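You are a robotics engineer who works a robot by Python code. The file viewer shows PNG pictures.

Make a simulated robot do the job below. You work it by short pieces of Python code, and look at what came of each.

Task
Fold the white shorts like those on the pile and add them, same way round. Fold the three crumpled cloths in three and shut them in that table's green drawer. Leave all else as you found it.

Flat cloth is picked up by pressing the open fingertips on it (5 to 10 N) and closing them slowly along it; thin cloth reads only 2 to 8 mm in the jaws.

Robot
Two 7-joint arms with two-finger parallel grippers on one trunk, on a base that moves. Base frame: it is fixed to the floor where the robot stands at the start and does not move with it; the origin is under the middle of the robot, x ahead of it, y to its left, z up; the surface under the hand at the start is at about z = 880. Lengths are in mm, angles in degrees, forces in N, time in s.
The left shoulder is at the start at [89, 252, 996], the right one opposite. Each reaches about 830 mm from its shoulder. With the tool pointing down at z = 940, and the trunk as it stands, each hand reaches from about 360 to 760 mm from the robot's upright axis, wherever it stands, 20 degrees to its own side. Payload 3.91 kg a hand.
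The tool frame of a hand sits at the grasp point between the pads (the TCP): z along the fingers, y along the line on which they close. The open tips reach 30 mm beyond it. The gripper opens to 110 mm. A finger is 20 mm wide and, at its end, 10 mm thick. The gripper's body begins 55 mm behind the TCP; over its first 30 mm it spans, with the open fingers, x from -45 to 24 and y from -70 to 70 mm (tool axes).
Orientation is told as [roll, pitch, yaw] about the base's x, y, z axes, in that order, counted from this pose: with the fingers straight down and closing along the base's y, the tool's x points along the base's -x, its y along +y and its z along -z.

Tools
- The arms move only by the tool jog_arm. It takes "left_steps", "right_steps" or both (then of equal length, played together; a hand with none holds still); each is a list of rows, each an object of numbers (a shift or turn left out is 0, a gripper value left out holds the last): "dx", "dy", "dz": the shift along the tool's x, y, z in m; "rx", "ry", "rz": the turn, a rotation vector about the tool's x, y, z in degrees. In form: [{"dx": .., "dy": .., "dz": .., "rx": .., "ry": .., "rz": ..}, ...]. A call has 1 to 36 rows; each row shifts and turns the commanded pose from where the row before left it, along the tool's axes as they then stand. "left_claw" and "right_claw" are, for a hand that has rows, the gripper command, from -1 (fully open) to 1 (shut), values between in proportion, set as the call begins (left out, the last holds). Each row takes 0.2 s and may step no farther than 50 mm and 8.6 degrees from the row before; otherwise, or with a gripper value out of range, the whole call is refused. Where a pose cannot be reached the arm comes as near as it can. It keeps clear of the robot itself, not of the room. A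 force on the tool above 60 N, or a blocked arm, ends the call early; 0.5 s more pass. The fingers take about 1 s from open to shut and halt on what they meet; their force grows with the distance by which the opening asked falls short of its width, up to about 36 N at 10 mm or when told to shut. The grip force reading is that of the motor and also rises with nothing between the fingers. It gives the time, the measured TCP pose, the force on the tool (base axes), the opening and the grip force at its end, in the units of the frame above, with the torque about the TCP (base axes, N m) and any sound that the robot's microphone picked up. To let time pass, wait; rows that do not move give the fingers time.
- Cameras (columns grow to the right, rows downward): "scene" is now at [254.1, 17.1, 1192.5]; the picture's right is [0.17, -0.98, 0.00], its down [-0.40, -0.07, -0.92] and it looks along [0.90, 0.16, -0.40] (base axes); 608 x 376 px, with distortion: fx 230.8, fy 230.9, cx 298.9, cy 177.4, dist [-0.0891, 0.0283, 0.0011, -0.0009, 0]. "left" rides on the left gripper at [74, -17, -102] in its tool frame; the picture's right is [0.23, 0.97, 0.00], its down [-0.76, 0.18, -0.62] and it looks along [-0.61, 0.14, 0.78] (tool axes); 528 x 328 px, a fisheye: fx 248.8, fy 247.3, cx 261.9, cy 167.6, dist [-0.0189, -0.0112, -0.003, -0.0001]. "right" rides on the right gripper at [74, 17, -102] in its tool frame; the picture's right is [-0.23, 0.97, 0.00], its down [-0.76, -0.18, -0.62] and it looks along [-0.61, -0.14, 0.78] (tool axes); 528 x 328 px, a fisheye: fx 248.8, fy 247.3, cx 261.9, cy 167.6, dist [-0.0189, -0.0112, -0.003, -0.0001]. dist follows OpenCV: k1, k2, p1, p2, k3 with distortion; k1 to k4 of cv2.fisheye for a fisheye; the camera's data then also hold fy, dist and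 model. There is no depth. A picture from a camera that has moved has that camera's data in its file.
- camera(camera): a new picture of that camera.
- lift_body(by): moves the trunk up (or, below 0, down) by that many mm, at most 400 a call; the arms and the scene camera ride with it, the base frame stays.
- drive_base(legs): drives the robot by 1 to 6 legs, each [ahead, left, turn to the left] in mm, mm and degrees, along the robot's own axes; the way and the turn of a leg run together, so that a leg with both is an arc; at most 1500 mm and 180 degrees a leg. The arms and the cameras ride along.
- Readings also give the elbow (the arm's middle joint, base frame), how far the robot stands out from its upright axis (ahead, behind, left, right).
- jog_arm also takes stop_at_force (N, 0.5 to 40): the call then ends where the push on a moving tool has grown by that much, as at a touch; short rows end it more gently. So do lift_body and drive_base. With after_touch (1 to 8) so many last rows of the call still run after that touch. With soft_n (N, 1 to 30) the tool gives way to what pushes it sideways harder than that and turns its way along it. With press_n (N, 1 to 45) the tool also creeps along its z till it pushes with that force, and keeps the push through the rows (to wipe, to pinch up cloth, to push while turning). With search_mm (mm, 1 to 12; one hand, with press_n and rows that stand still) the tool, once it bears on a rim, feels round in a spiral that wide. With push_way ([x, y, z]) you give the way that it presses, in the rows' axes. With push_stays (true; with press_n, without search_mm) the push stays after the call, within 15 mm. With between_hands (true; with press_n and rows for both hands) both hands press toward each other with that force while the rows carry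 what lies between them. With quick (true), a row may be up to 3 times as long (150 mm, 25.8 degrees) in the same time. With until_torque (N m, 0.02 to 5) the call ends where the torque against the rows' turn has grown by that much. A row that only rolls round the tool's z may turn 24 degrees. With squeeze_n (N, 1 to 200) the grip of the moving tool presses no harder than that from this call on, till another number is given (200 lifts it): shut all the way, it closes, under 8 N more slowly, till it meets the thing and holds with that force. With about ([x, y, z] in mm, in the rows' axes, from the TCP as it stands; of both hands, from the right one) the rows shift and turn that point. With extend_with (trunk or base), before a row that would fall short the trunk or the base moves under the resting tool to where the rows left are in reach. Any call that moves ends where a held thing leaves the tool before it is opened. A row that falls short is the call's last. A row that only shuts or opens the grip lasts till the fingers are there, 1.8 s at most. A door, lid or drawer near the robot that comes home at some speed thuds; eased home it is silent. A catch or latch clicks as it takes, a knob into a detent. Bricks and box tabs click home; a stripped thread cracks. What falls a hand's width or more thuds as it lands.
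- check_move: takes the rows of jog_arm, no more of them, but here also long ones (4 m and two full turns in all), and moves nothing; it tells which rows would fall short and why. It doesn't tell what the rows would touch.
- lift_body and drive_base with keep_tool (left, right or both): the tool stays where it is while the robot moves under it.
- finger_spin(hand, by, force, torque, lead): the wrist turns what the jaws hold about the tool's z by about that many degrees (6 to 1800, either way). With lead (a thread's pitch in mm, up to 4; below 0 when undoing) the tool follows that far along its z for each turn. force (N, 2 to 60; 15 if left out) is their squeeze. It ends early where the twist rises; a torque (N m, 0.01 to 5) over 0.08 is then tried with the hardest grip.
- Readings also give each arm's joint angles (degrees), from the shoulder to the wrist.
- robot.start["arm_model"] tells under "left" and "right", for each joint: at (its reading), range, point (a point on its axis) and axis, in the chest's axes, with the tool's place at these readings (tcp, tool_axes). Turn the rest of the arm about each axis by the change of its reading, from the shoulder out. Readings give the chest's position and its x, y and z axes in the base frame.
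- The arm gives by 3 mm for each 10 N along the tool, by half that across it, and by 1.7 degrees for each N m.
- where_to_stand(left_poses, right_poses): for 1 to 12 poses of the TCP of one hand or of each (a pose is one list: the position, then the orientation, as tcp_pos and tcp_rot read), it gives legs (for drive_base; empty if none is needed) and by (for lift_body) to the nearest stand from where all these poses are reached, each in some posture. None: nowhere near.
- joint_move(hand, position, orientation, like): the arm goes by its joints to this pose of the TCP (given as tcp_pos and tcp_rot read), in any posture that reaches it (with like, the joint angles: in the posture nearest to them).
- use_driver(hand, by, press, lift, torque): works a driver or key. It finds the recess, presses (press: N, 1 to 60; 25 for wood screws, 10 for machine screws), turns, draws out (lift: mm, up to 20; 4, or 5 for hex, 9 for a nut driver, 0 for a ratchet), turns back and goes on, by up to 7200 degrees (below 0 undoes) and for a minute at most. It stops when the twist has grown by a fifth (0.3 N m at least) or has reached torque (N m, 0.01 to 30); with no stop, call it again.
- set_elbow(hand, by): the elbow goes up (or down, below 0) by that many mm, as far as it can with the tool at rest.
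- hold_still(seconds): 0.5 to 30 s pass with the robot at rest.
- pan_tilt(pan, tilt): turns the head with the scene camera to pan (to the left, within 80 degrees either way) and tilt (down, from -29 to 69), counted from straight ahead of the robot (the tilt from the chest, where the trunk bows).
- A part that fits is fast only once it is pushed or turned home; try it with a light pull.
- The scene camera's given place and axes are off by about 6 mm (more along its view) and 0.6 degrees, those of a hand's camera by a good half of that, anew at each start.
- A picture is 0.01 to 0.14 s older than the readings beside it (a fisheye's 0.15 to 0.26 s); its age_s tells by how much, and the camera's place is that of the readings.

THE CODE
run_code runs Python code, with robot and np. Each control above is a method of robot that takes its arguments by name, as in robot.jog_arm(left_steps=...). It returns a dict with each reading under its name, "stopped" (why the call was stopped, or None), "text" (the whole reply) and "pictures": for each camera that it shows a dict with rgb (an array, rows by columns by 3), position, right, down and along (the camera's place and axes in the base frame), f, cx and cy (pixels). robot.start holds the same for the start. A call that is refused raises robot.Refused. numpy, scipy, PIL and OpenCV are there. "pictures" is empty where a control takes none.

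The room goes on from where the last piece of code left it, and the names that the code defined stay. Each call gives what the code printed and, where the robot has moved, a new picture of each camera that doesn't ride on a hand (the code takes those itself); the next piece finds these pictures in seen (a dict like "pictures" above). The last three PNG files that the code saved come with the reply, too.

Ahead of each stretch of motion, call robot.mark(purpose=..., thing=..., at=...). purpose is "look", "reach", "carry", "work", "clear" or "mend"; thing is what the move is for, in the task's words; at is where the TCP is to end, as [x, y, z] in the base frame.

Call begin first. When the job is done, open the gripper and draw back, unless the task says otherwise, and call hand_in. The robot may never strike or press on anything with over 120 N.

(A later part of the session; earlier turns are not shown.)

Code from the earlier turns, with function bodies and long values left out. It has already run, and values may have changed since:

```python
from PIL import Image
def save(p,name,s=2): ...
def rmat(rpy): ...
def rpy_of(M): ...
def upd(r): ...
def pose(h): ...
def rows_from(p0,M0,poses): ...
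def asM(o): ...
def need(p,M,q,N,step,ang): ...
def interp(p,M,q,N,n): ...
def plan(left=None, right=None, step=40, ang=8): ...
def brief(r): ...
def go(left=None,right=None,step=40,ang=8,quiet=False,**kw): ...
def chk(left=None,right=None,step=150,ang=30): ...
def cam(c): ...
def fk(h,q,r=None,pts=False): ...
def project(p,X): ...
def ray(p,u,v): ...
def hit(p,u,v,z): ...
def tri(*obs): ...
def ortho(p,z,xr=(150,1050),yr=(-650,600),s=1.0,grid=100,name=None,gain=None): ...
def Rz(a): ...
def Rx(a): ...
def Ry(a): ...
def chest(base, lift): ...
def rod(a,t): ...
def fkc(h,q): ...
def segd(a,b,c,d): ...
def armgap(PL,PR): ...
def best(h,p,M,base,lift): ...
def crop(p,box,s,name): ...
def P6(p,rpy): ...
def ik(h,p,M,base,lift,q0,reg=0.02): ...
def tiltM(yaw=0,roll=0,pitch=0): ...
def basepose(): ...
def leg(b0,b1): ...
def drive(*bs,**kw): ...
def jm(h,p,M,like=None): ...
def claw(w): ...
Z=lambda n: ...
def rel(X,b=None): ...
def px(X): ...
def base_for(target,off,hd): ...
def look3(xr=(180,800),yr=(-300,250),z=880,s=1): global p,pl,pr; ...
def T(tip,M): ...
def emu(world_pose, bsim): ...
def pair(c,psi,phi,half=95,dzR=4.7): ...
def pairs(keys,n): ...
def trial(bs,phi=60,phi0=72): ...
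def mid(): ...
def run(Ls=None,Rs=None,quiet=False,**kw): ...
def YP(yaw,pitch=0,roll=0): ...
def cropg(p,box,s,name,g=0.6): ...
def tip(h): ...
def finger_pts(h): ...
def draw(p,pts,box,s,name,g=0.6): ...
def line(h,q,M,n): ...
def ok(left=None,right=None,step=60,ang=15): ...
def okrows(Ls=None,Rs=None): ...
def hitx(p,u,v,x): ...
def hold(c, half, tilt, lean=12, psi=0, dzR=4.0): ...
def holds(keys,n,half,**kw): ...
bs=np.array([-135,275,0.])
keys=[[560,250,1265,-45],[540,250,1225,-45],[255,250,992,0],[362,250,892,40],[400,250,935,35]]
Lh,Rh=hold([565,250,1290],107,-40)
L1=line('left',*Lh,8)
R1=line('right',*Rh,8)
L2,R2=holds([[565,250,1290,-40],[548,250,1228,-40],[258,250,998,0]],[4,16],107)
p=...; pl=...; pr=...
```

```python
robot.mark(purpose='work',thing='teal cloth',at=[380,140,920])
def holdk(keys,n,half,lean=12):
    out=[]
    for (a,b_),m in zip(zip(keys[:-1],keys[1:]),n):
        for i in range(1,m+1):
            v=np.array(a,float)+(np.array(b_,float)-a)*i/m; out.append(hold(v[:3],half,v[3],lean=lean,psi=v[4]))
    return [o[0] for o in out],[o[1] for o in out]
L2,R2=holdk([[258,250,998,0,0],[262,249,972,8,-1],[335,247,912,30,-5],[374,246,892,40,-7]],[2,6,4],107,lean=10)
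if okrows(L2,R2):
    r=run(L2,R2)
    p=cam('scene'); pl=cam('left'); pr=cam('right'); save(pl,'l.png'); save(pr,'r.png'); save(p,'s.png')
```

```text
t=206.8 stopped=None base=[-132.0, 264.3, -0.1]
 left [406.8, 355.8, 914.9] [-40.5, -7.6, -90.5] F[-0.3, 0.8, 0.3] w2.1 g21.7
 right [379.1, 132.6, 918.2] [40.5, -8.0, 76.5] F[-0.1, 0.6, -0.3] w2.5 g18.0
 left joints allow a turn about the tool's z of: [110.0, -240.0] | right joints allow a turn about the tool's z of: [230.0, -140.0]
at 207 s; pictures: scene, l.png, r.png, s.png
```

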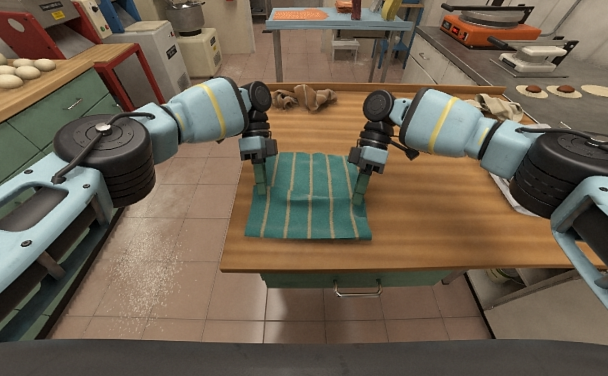

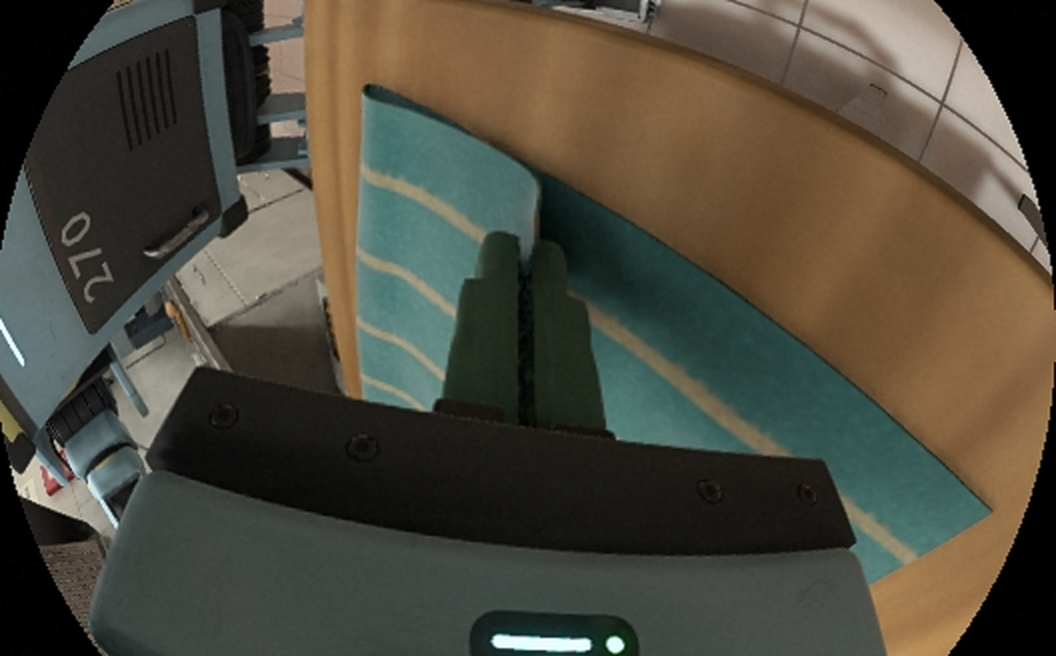

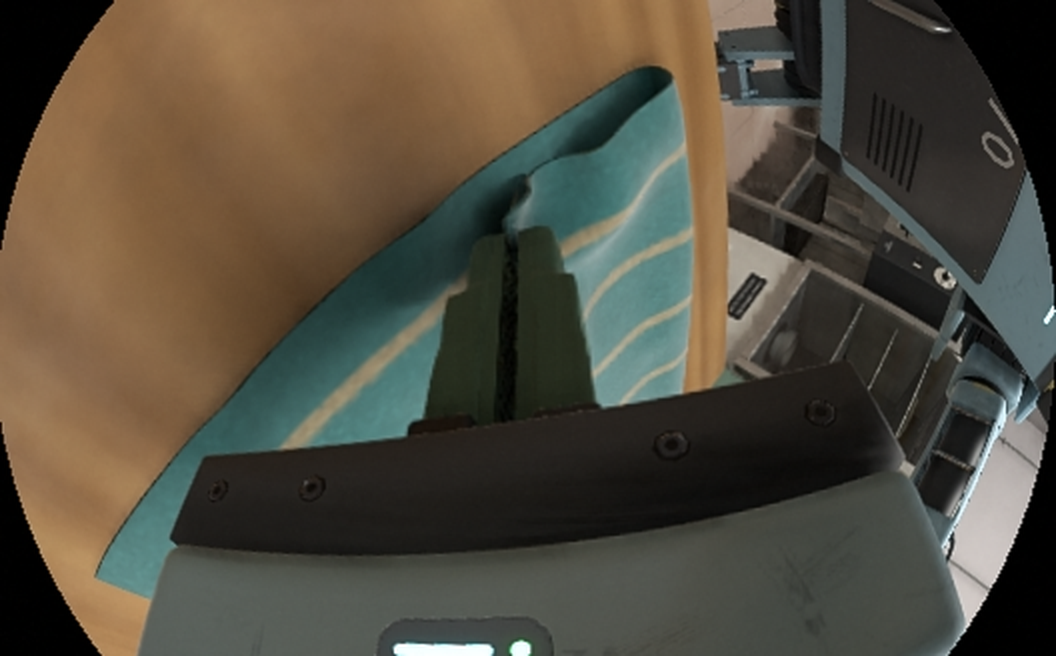

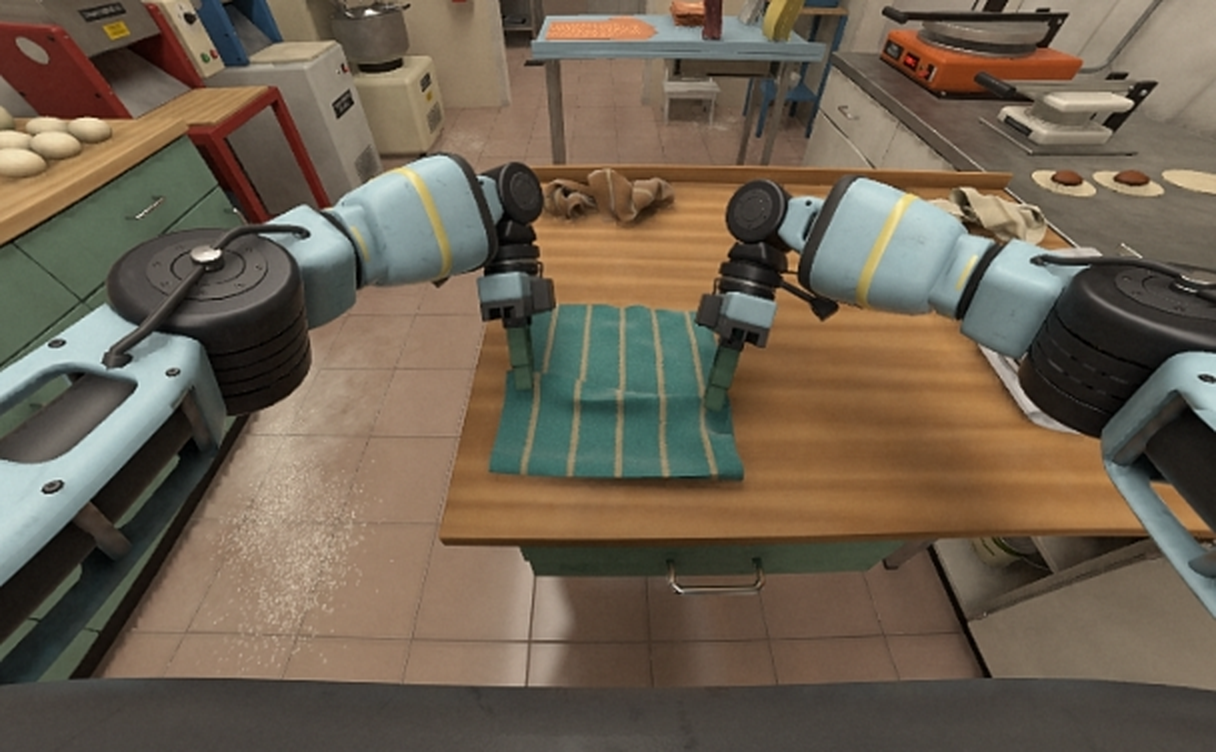

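```python
robot.mark(purpose='clear',thing='teal cloth',at=[450,130,990])
def up(h,d): return (pose(h)[0]+np.array(d,float),pose(h)[1])
r=run([up('left',[2,0,3])]*2,[up('right',[2,0,3])]*2,left_claw=claw(16),right_claw=claw(16))
r=go(left=[up('left',[28,4,26]),([465,352,985],YP(-45,-12))],right=[up('right',[28,-4,26]),([455,130,990],YP(45,-12))],step=22,ang=8.3,left_claw=claw(28),right_claw=claw(28))
def look3(xr=(200,620),yr=(60,440),z=880,s=1.4):
    global pl,pr,p
    pl=cam('left');pr=cam('right');p=cam('scene')
    Image.fromarray(np.hstack([ortho(q,z,xr=xr,yr=yr,s=s,grid=50) for q in (p,pl,pr)])).save('a.png')
look3(); crop(p,(220,120,400,260),6,'b.png')
```

```text
t=207.8 stopped=None base=[-132.0, 264.3, -0.1]
 left [408.8, 355.7, 917.8] [-40.5, -7.6, -90.5] F[-0.5, 0.8, 0.2] w16.0 g0.2
 right [381.0, 132.7, 921.6] [40.5, -8.0, 76.5] F[-0.5, 0.5, -0.4] w16.3 g0.1
 left joints allow a turn about the tool's z of: [110.0, -240.0] | right joints allow a turn about the tool's z of: [230.0, -140.0]
t=208.8 stopped=None base=[-132.0, 264.4, -0.1]
 left [429.0, 359.3, 936.7] [-40.4, -7.6, -90.4] F[-0.5, 0.8, 0.0] w27.9 g0.0
 right [408.5, 129.5, 947.6] [40.5, -8.0, 76.6] F[0.0, 0.7, -0.4] w28.3 g0.1
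 left hand out of reach, approached as far as the arm can: row 2 (row 2: joint 6 at its end (1 is at the shoulder); short by 11.0 mm and 0.0 degrees) | left joints allow a turn about the tool's z of: [100.0, -240.0] | right joints allow a turn about the tool's z of: [230.0, -130.0]
at 209 s; pictures: scene, a.png, b.png
```

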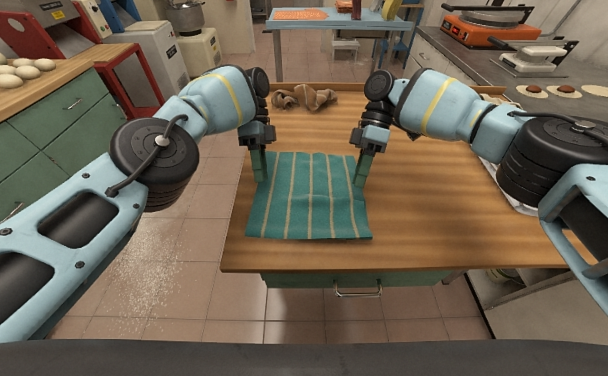

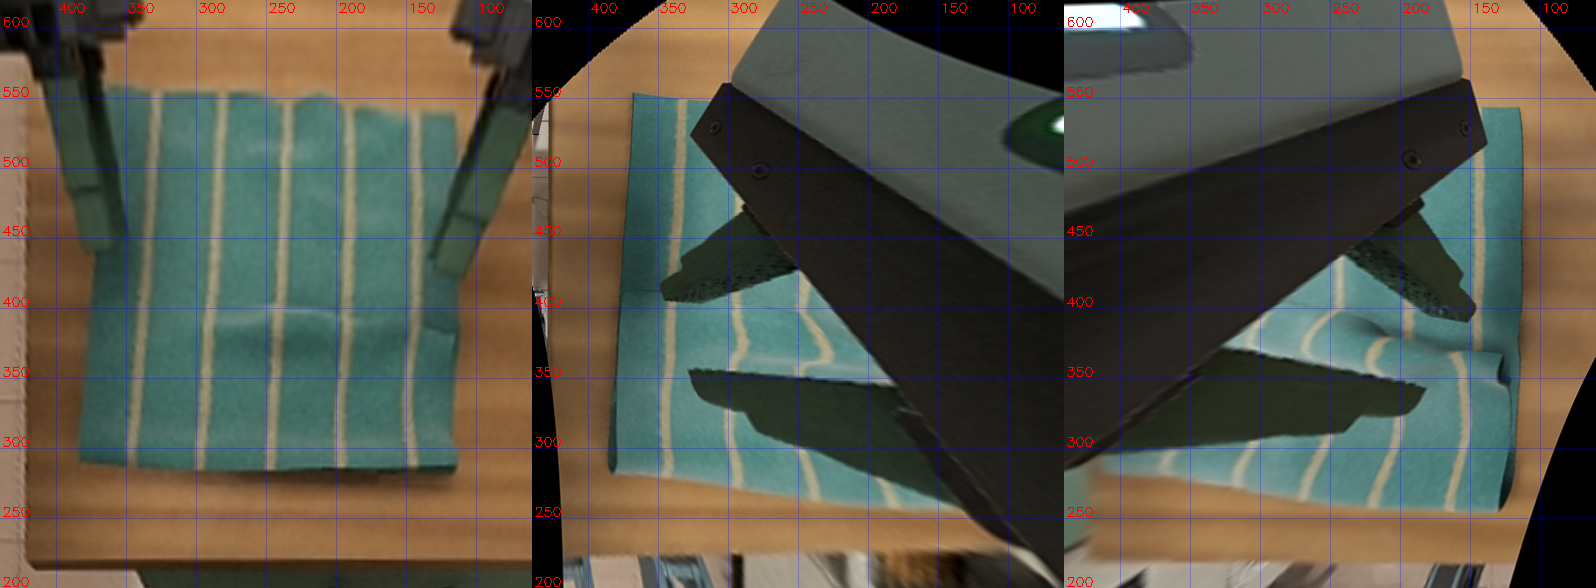

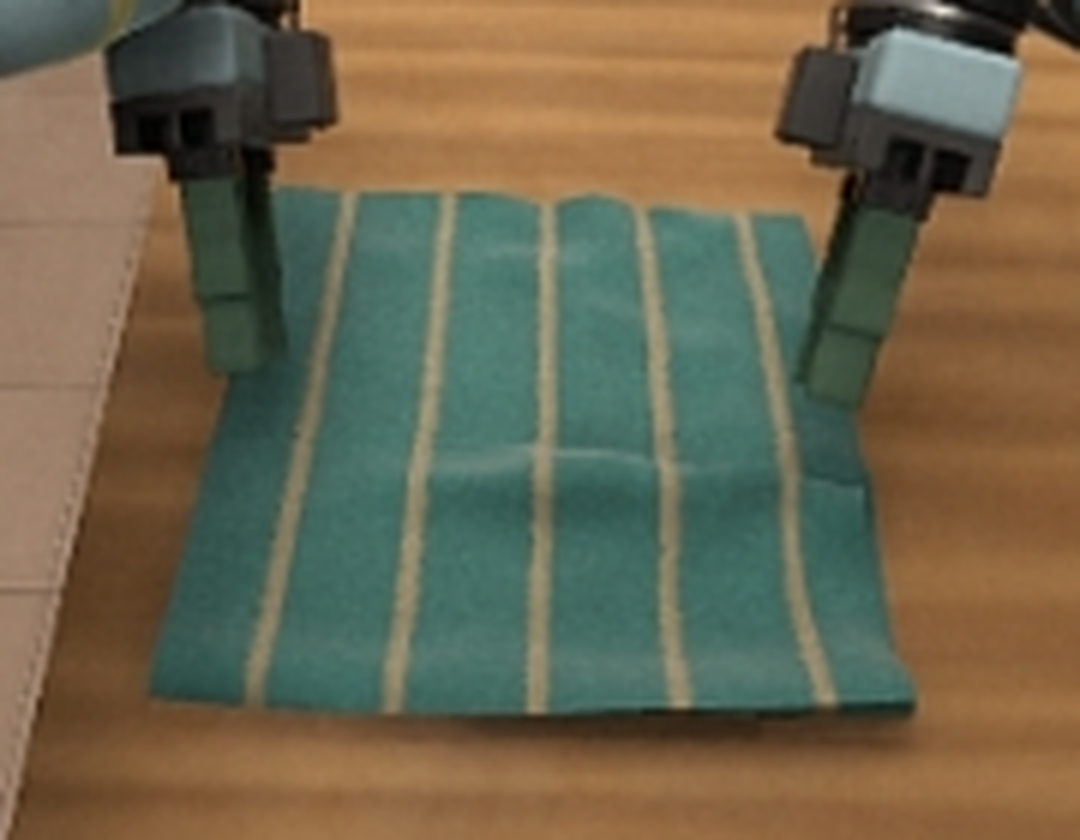

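```python
MF=YP(-3,-15)
Lw=[([455,356,985],Ry(15)@YP(-60,-8)),T([540,347,920],YP(-10,-14)),T([543,346,890],MF)]
Rw=[([440,130,990],Ry(15)@YP(50,-8)),T([533,134,924],YP(5,-14)),T([535,135,894],MF)]
robot.mark(purpose='reach',thing='teal cloth',at=Rw[-1][0].tolist())
if ok(Lw,Rw,30,8):
    r=go(Lw,Rw,step=30,ang=8.4)
    pl=cam('left');pr=cam('right');save(pl,'l.png');save(pr,'r.png')
```

```text
t=212.3 stopped=None base=[-132.0, 264.3, -0.1]
 left [534.5, 346.5, 919.2] [0.0, -15.1, -3.1] F[-0.1, 0.0, -0.4] w27.9 g0.0
 right [527.9, 134.3, 923.0] [-0.1, -14.9, -3.3] F[0.1, 0.5, -0.1] w28.3 g0.1
 left joints allow a turn about the tool's z of: [220.0, -130.0] | right joints allow a turn about the tool's z of: [120.0, -220.0]
at 212 s; pictures: scene, l.png, r.png
```

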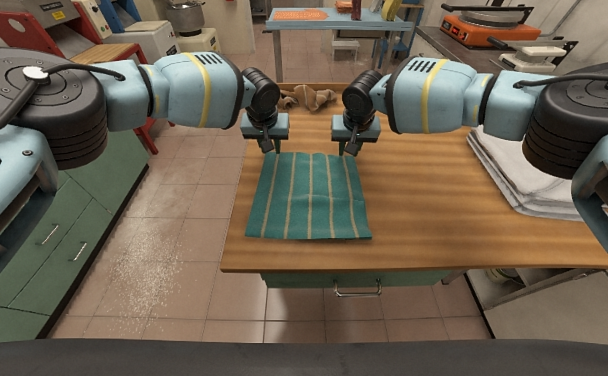

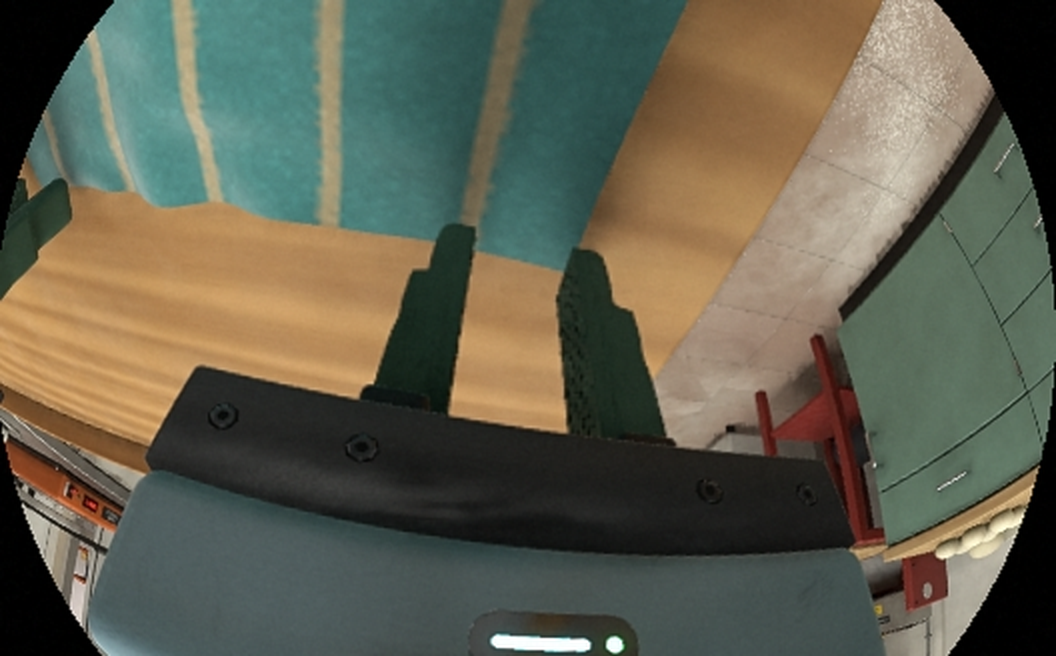

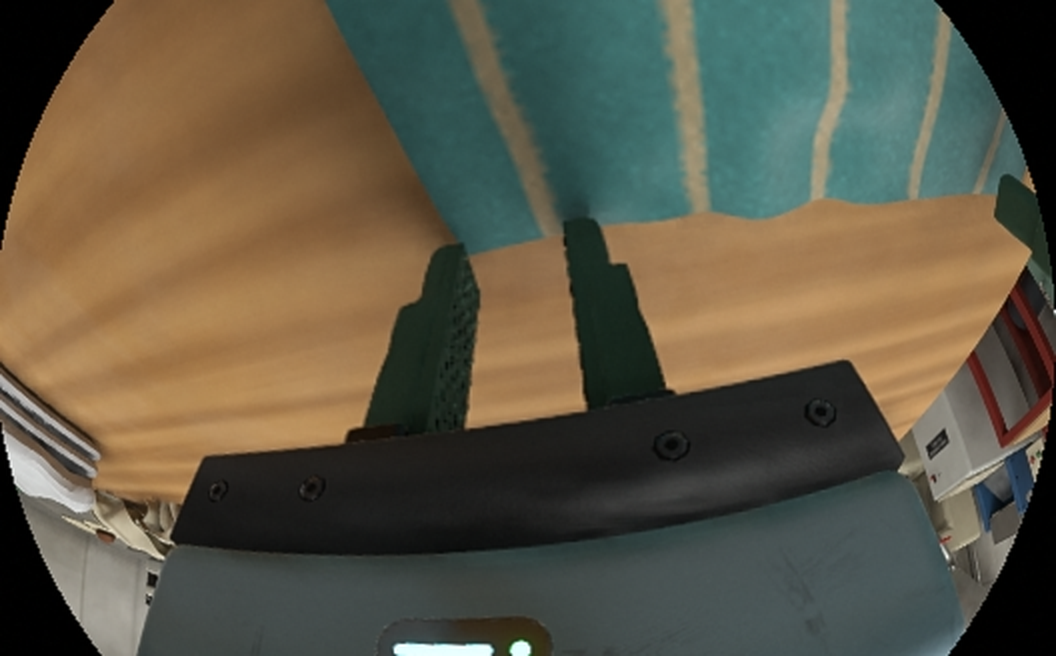

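```python
print('L corner',hit(pl,571/2,272/2,877),'edge',hit(pl,480/2,252/2,877),hit(pl,640/2,100/2,877),'tip',tip('left'))
print('R corner',hit(pr,467/2,255/2,881),'edge',hit(pr,555/2,237/2,881),hit(pr,380/2,100/2,881),'tip',tip('right'))
a=draw(pl,finger_pts('left'),(190,90,330,170),6,None); b=draw(pr,finger_pts('right'),(190,90,330,170),6,None)
Image.fromarray(np.vstack([a,b])).save('a.png')
```

```text
L corner [557.90554152 364.26263369 877.        ] edge [555.26879551 332.03111928 877.        ] [488.73425597 366.88385228 877.        ] tip [542.30369914 346.07736676 890.23582107]
R corner [539.27349214 113.85880451 881.        ] edge [541.11271016 143.74648332 881.        ] [476.59892921 112.4940681  881.        ] tip [535.59816682 133.80367968 894.00876178]
at 212 s; pictures: a.png
```

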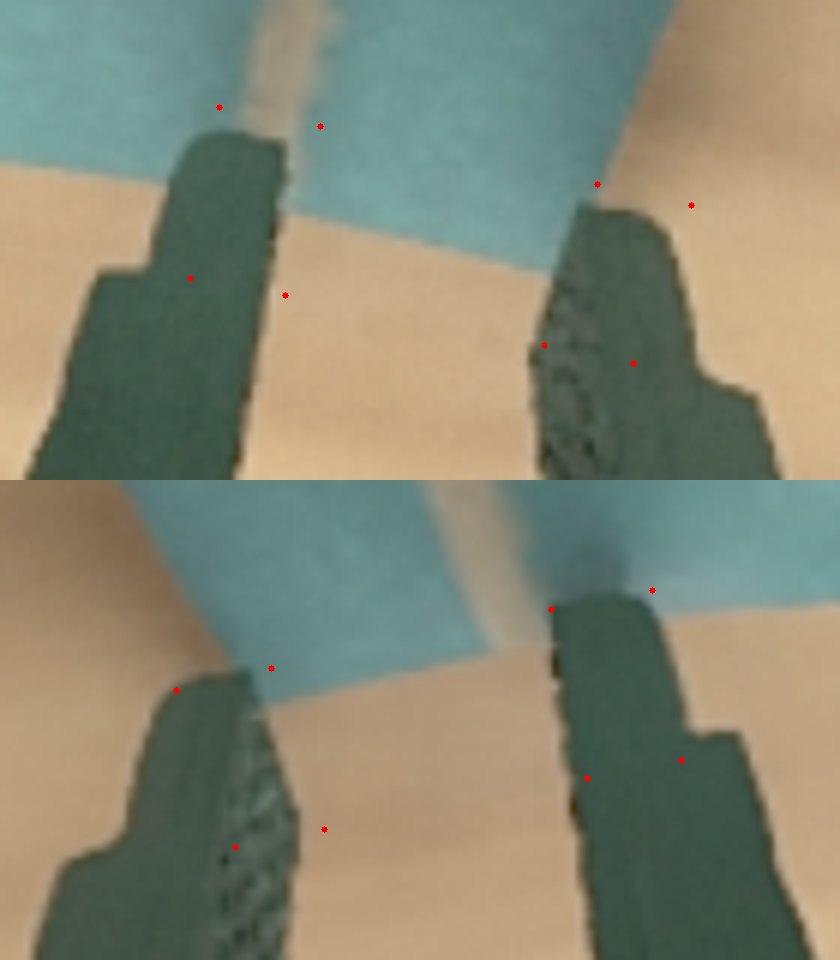

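```python
def pinch(hands,shift={},drift={},f=6,npress=5,nclose=5):
    a={}
    for h in hands:
        q,M=pose(h); d=M.T@np.array(shift.get(h,[0,0,0]),float)/1000
        a[h+'_steps']=[dict(dx=float(d[0]),dy=float(d[1]),dz=float(d[2]))]+Z(npress)
    r=upd(robot.jog_arm(**a,press_n=f)); brief(r)
    a={}
    for h in hands:
        a[h+'_steps']=[{'dy':drift.get(h,0)/1000/nclose} for _ in range(nclose)]+Z(1); a[h+'_claw']=1
    r=upd(robot.jog_arm(**a,press_n=f,squeeze_n=7)); brief(r); return r
r=pinch(['left','right'],{'left':[4,-3,-3],'right':[-3,5,-3]},{'left':-12,'right':12})
pl=cam('left');pr=cam('right');save(pl,'l.png');save(pr,'r.png')
```

```text
t=213.8 stopped=None base=[-132.0, 264.3, -0.1]
 left [541.7, 343.2, 906.2] [0.0, -15.2, -3.2] F[-2.1, 0.3, 6.8] w27.9 g0.0
 right [526.7, 139.6, 913.7] [0.0, -15.0, -3.3] F[-0.6, -0.4, 5.5] w28.3 g0.1
 left joints allow a turn about the tool's z of: [210.0, -130.0] | right joints allow a turn about the tool's z of: [120.0, -220.0]
t=215.3 stopped=None base=[-132.0, 264.3, -0.1]
 left [542.3, 331.7, 906.3] [0.2, -15.2, -3.1] F[-0.4, 1.8, 6.3] w12.9 g7.1
 right [527.6, 151.2, 913.5] [-0.2, -14.9, -3.3] F[0.1, -1.7, 5.9] w13.3 g4.6
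 left joints allow a turn about the tool's z of: [210.0, -130.0] | right joints allow a turn about the tool's z of: [120.0, -220.0]
at 216 s; pictures: scene, l.png, r.png
```

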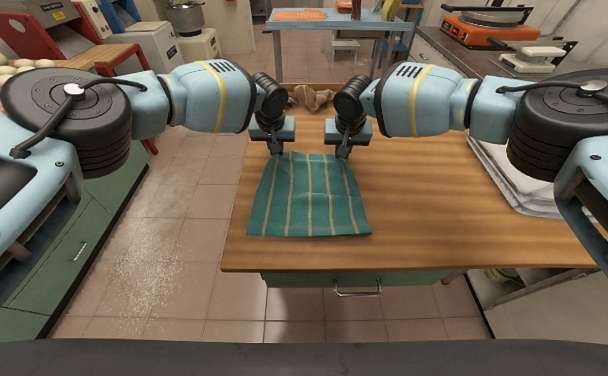

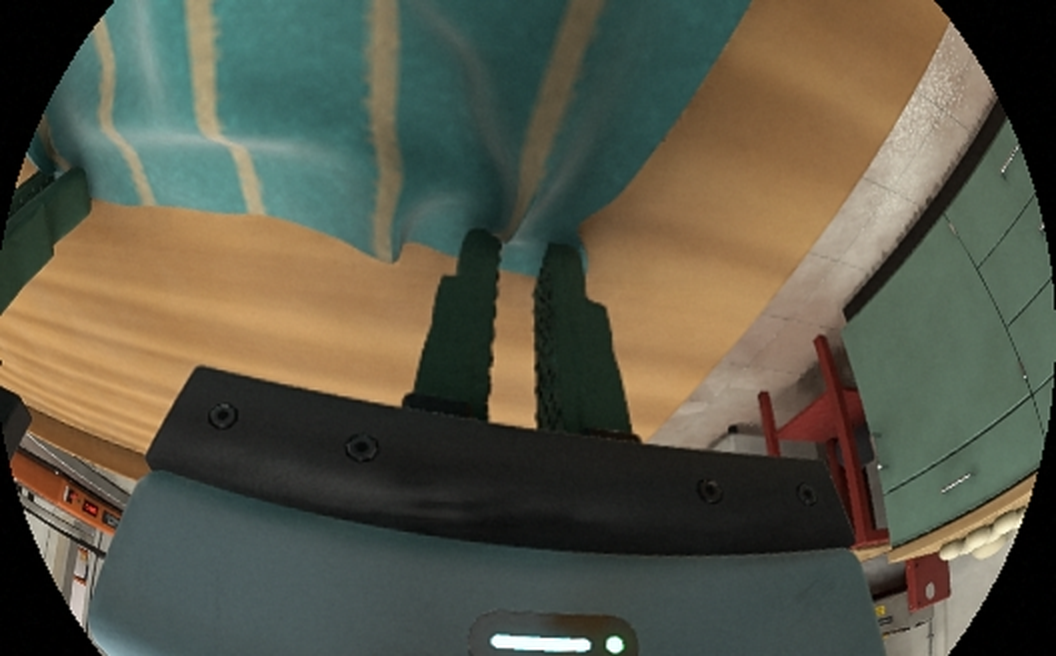

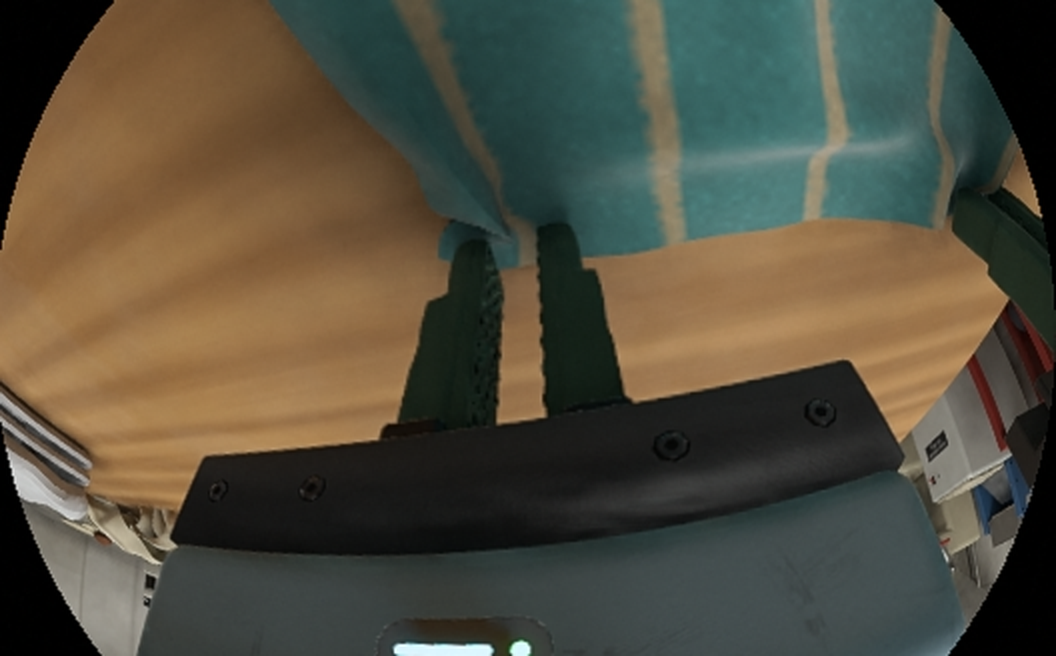

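```python
r=upd(robot.jog_arm(left_steps=Z(5),right_steps=Z(5),left_claw=1,right_claw=1,press_n=5,squeeze_n=22)); brief(r)
pl=cam('left');pr=cam('right');save(pl,'l.png');save(pr,'r.png')
```

```text
t=217.1 stopped=None base=[-132.0, 264.3, -0.1]
 left [542.0, 330.5, 906.5] [0.1, -15.2, -3.0] F[0.3, 0.5, 5.7] w10.4 g19.5
 right [527.6, 151.7, 914.0] [-0.2, -15.0, -3.3] F[-1.4, -0.2, 6.0] w10.6 g20.9
 left joints allow a turn about the tool's z of: [210.0, -130.0] | right joints allow a turn about the tool's z of: [120.0, -220.0]
at 217 s; pictures: scene, l.png, r.png
```

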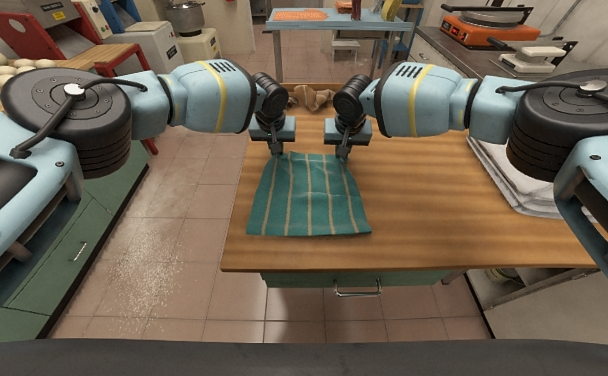

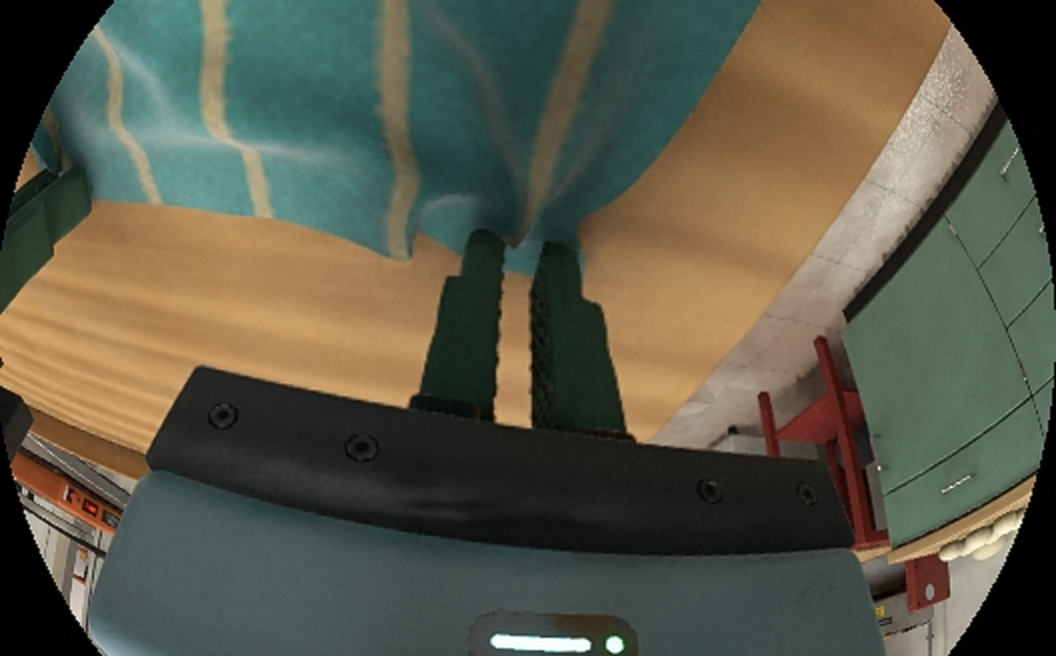

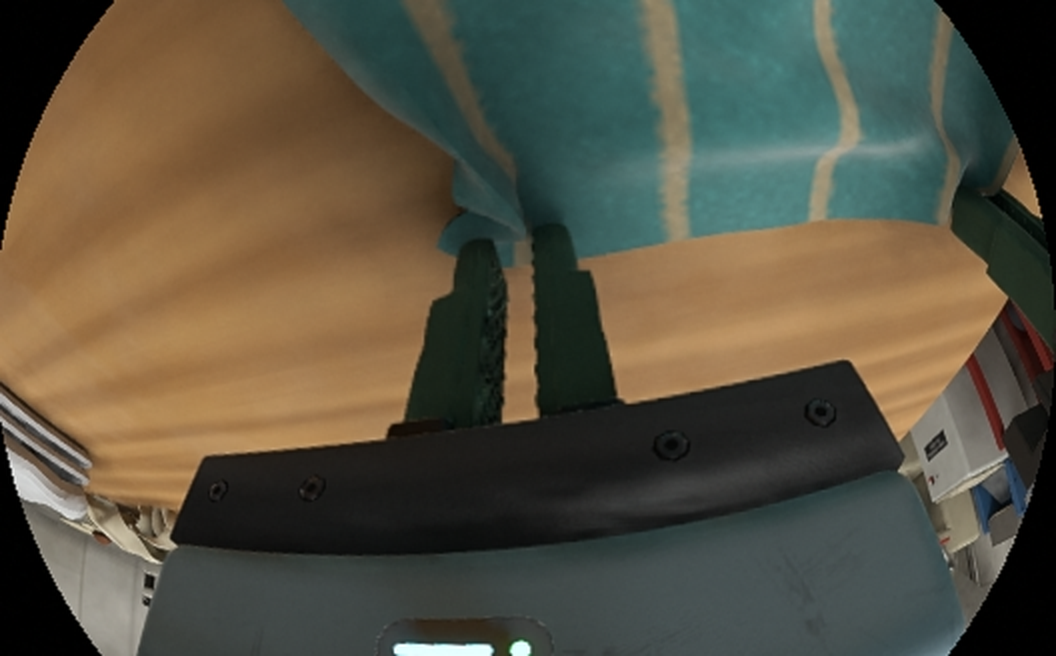

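```python
robot.mark(purpose='work',thing='teal cloth',at=[515,151,940])
r=go(left=[up('left',[-2,0,8]),up('left',[-12,0,25])],right=[up('right',[-2,0,8]),up('right',[-12,0,25])],step=7)
pl=cam('left');pr=cam('right');save(pl,'l.png');save(pr,'r.png')
```

```text
t=218.6 stopped=None base=[-132.0, 264.3, -0.1]
 left [530.2, 330.7, 927.7] [0.1, -15.1, -3.1] F[-0.2, -0.1, -0.6] w1.7 g19.8
 right [516.3, 151.6, 935.1] [-0.2, -14.9, -3.2] F[0.0, 0.4, -0.7] w2.1 g20.1
 left joints allow a turn about the tool's z of: [220.0, -130.0] | right joints allow a turn about the tool's z of: [110.0, -230.0]
at 219 s; pictures: scene, l.png, r.png
```

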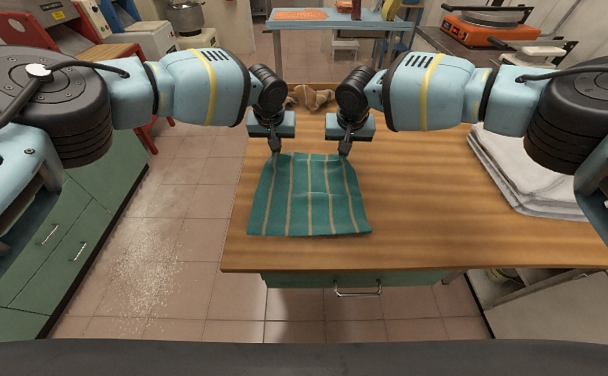

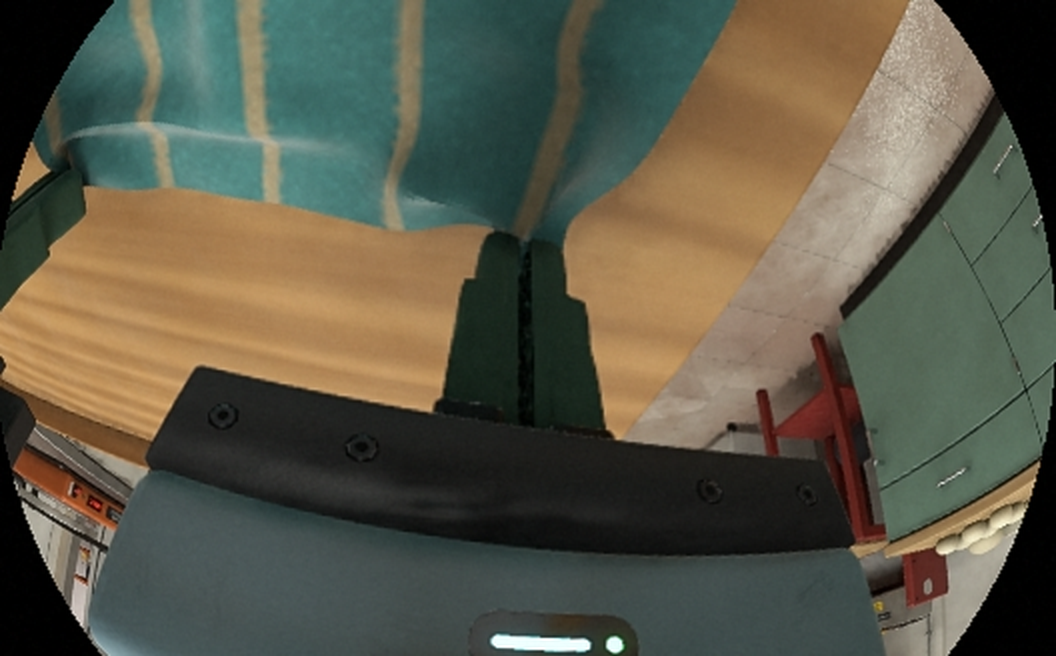

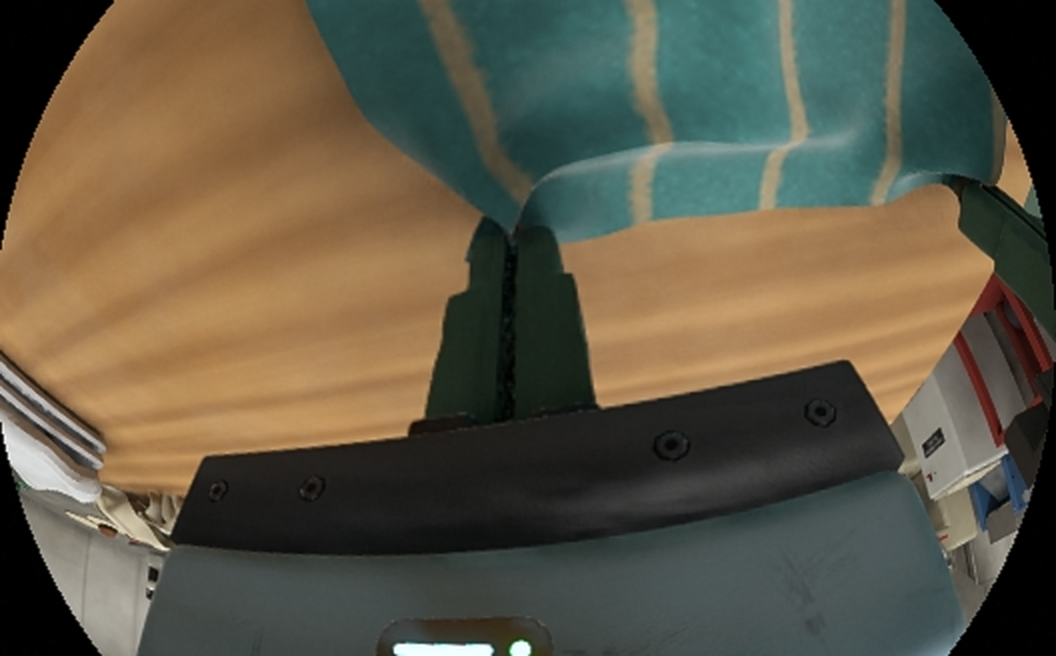

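```python
def duo(keys,n,half,dzR=6.0):
    # closing along y; key = x,y,z of the tips' middle, pitch, psi
    out=[]
    for (a,b_),m in zip(zip(keys[:-1],keys[1:]),n):
        for i in range(1,m+1):
            v=np.array(a,float)+(np.array(b_,float)-a)*i/m; M=YP(v[4],v[3]); e=Rz(v[4])@[0,half,0.]
            out.append((T(v[:3]+e,M),T(v[:3]-e+[0,0,dzR],M)))
    return [o[0] for o in out],[o[1] for o in out]
print(tip('left'),tip('right'))
keys=[[531,241,899,-15,-4.3],[440,245,975,-25,-3.5],[412,247,977,-30,-3],[345,250,915,-38,-3],[316,251,897,-42,-3]]
L2,R2=duo(keys,[6,2,5,3],90)
if okrows(L2,R2):
    robot.mark(purpose='work',thing='teal cloth',at=R2[-1][0].tolist())
    r=run(L2,R2)
    p=cam('scene'); pl=cam('left'); pr=cam('right'); save(pl,'l.png'); save(pr,'r.png'); save(p,'s.png')
```

```text
[538.00651881 330.32965064 898.73586519] [523.99606335 151.06484018 906.10889425]
t=222.3 stopped=None base=[-132.0, 264.3, -0.1]
 left [300.3, 341.8, 919.3] [-0.1, -41.7, -2.9] F[-0.3, -0.6, -0.8] w1.7 g21.1
 right [291.0, 161.0, 925.1] [0.2, -42.2, -3.1] F[0.2, 0.4, -0.2] w2.1 g19.5
 left joints allow a turn about the tool's z of: [330.0, -150.0] | right joints allow a turn about the tool's z of: [150.0, -330.0]
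at 222 s; pictures: scene, l.png, r.png, s.png
```

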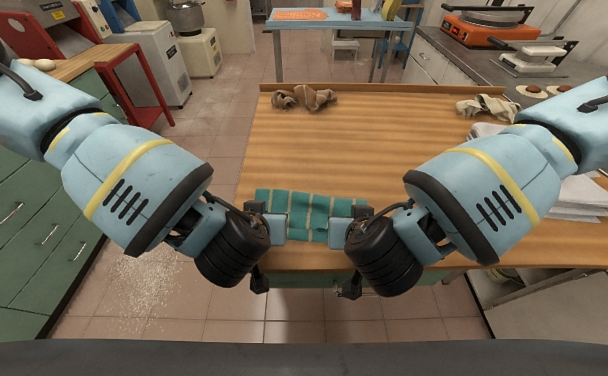

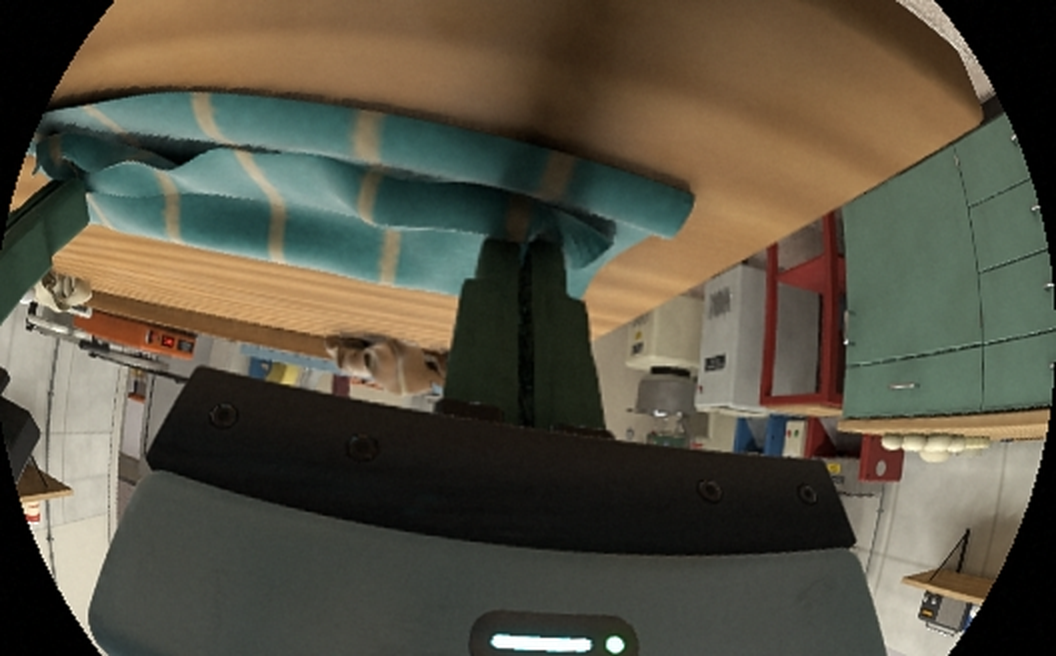

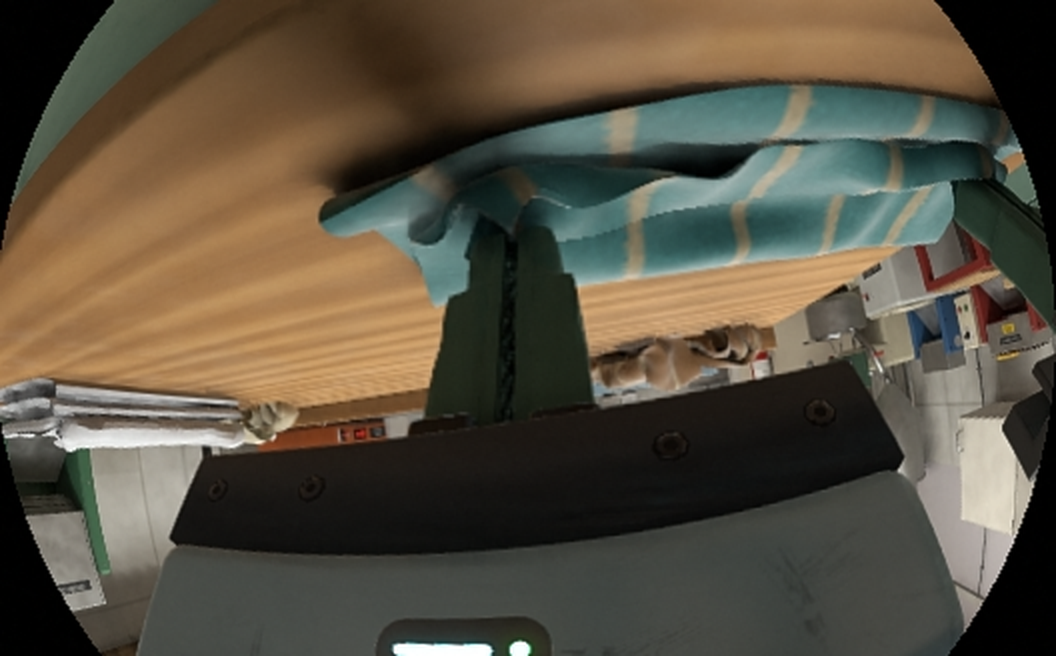

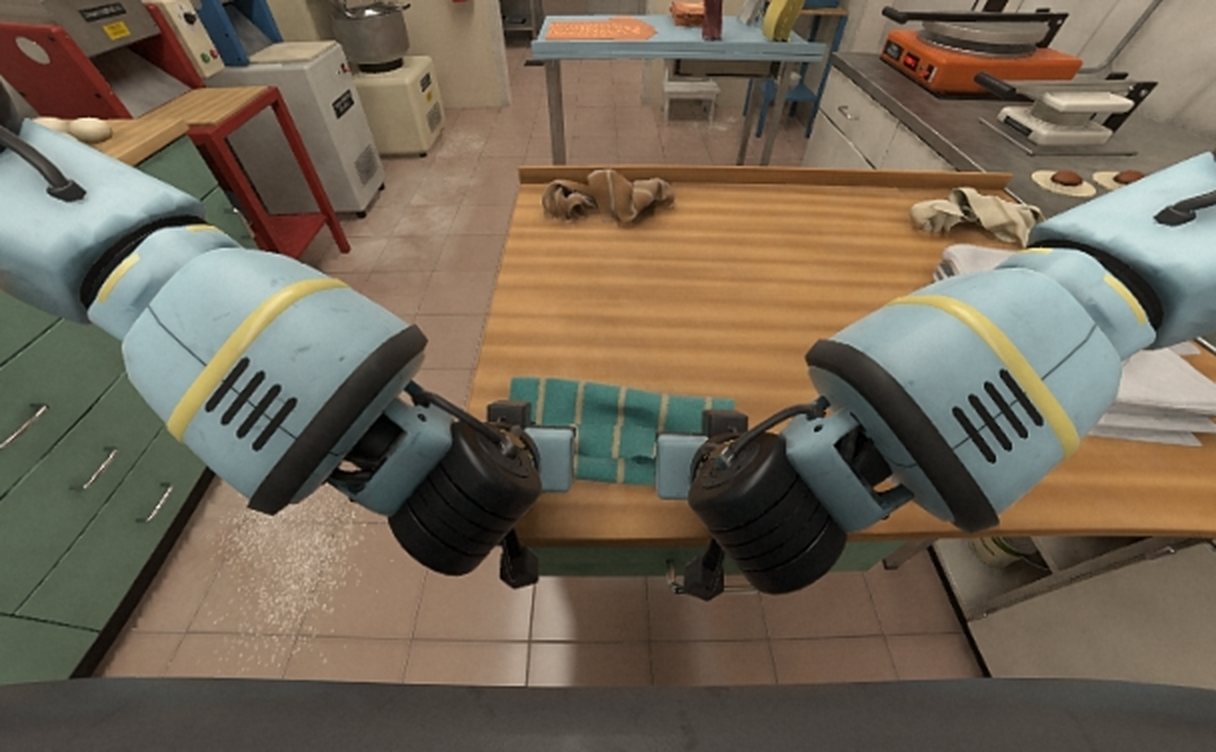

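```python
robot.mark(purpose='clear',thing='teal cloth',at=[300,100,1010])
r=upd(robot.jog_arm(left_steps=Z(2),right_steps=Z(2),left_claw=claw(36),right_claw=claw(36))); brief(r)
L2,R2=duo([[316,251,897,-42,-3],[280,252,896,-32,-3]],[4],92)
Lw=L2+interp(*L2[-1],*T([310,400,1000],YP(-10,-15)),4); Rw=R2+interp(*R2[-1],*T([310,90,1000],YP(0,-15)),4)
if okrows(Lw,Rw):
    r=run(Lw,Rw); look3(xr=(220,480),yr=(80,420),s=1.6); crop(p,(220,150,400,270),6,'b.png')
```

```text
t=223.4 stopped=None base=[-132.0, 264.3, -0.1]
 left [300.5, 341.8, 919.3] [-0.2, -42.0, -2.9] F[-0.2, -0.4, -0.8] w35.7 g0.0
 right [290.9, 161.0, 925.0] [0.1, -42.2, -3.1] F[0.1, 0.4, -0.6] w35.9 g0.1
 left joints allow a turn about the tool's z of: [330.0, -150.0] | right joints allow a turn about the tool's z of: [150.0, -330.0]
t=225.6 stopped=None base=[-132.0, 264.3, -0.1]
 left [302.0, 401.1, 1029.5] [0.0, -15.0, -10.2] F[-0.2, -0.2, -0.6] w35.7 g0.0
 right [302.9, 91.0, 1029.5] [0.2, -14.8, 0.2] F[0.1, 0.3, -0.4] w35.9 g0.2
 left joints allow a turn about the tool's z of: [240.0, -100.0] | right joints allow a turn about the tool's z of: [90.0, -250.0]
at 226 s; pictures: scene, a.png, b.png
```

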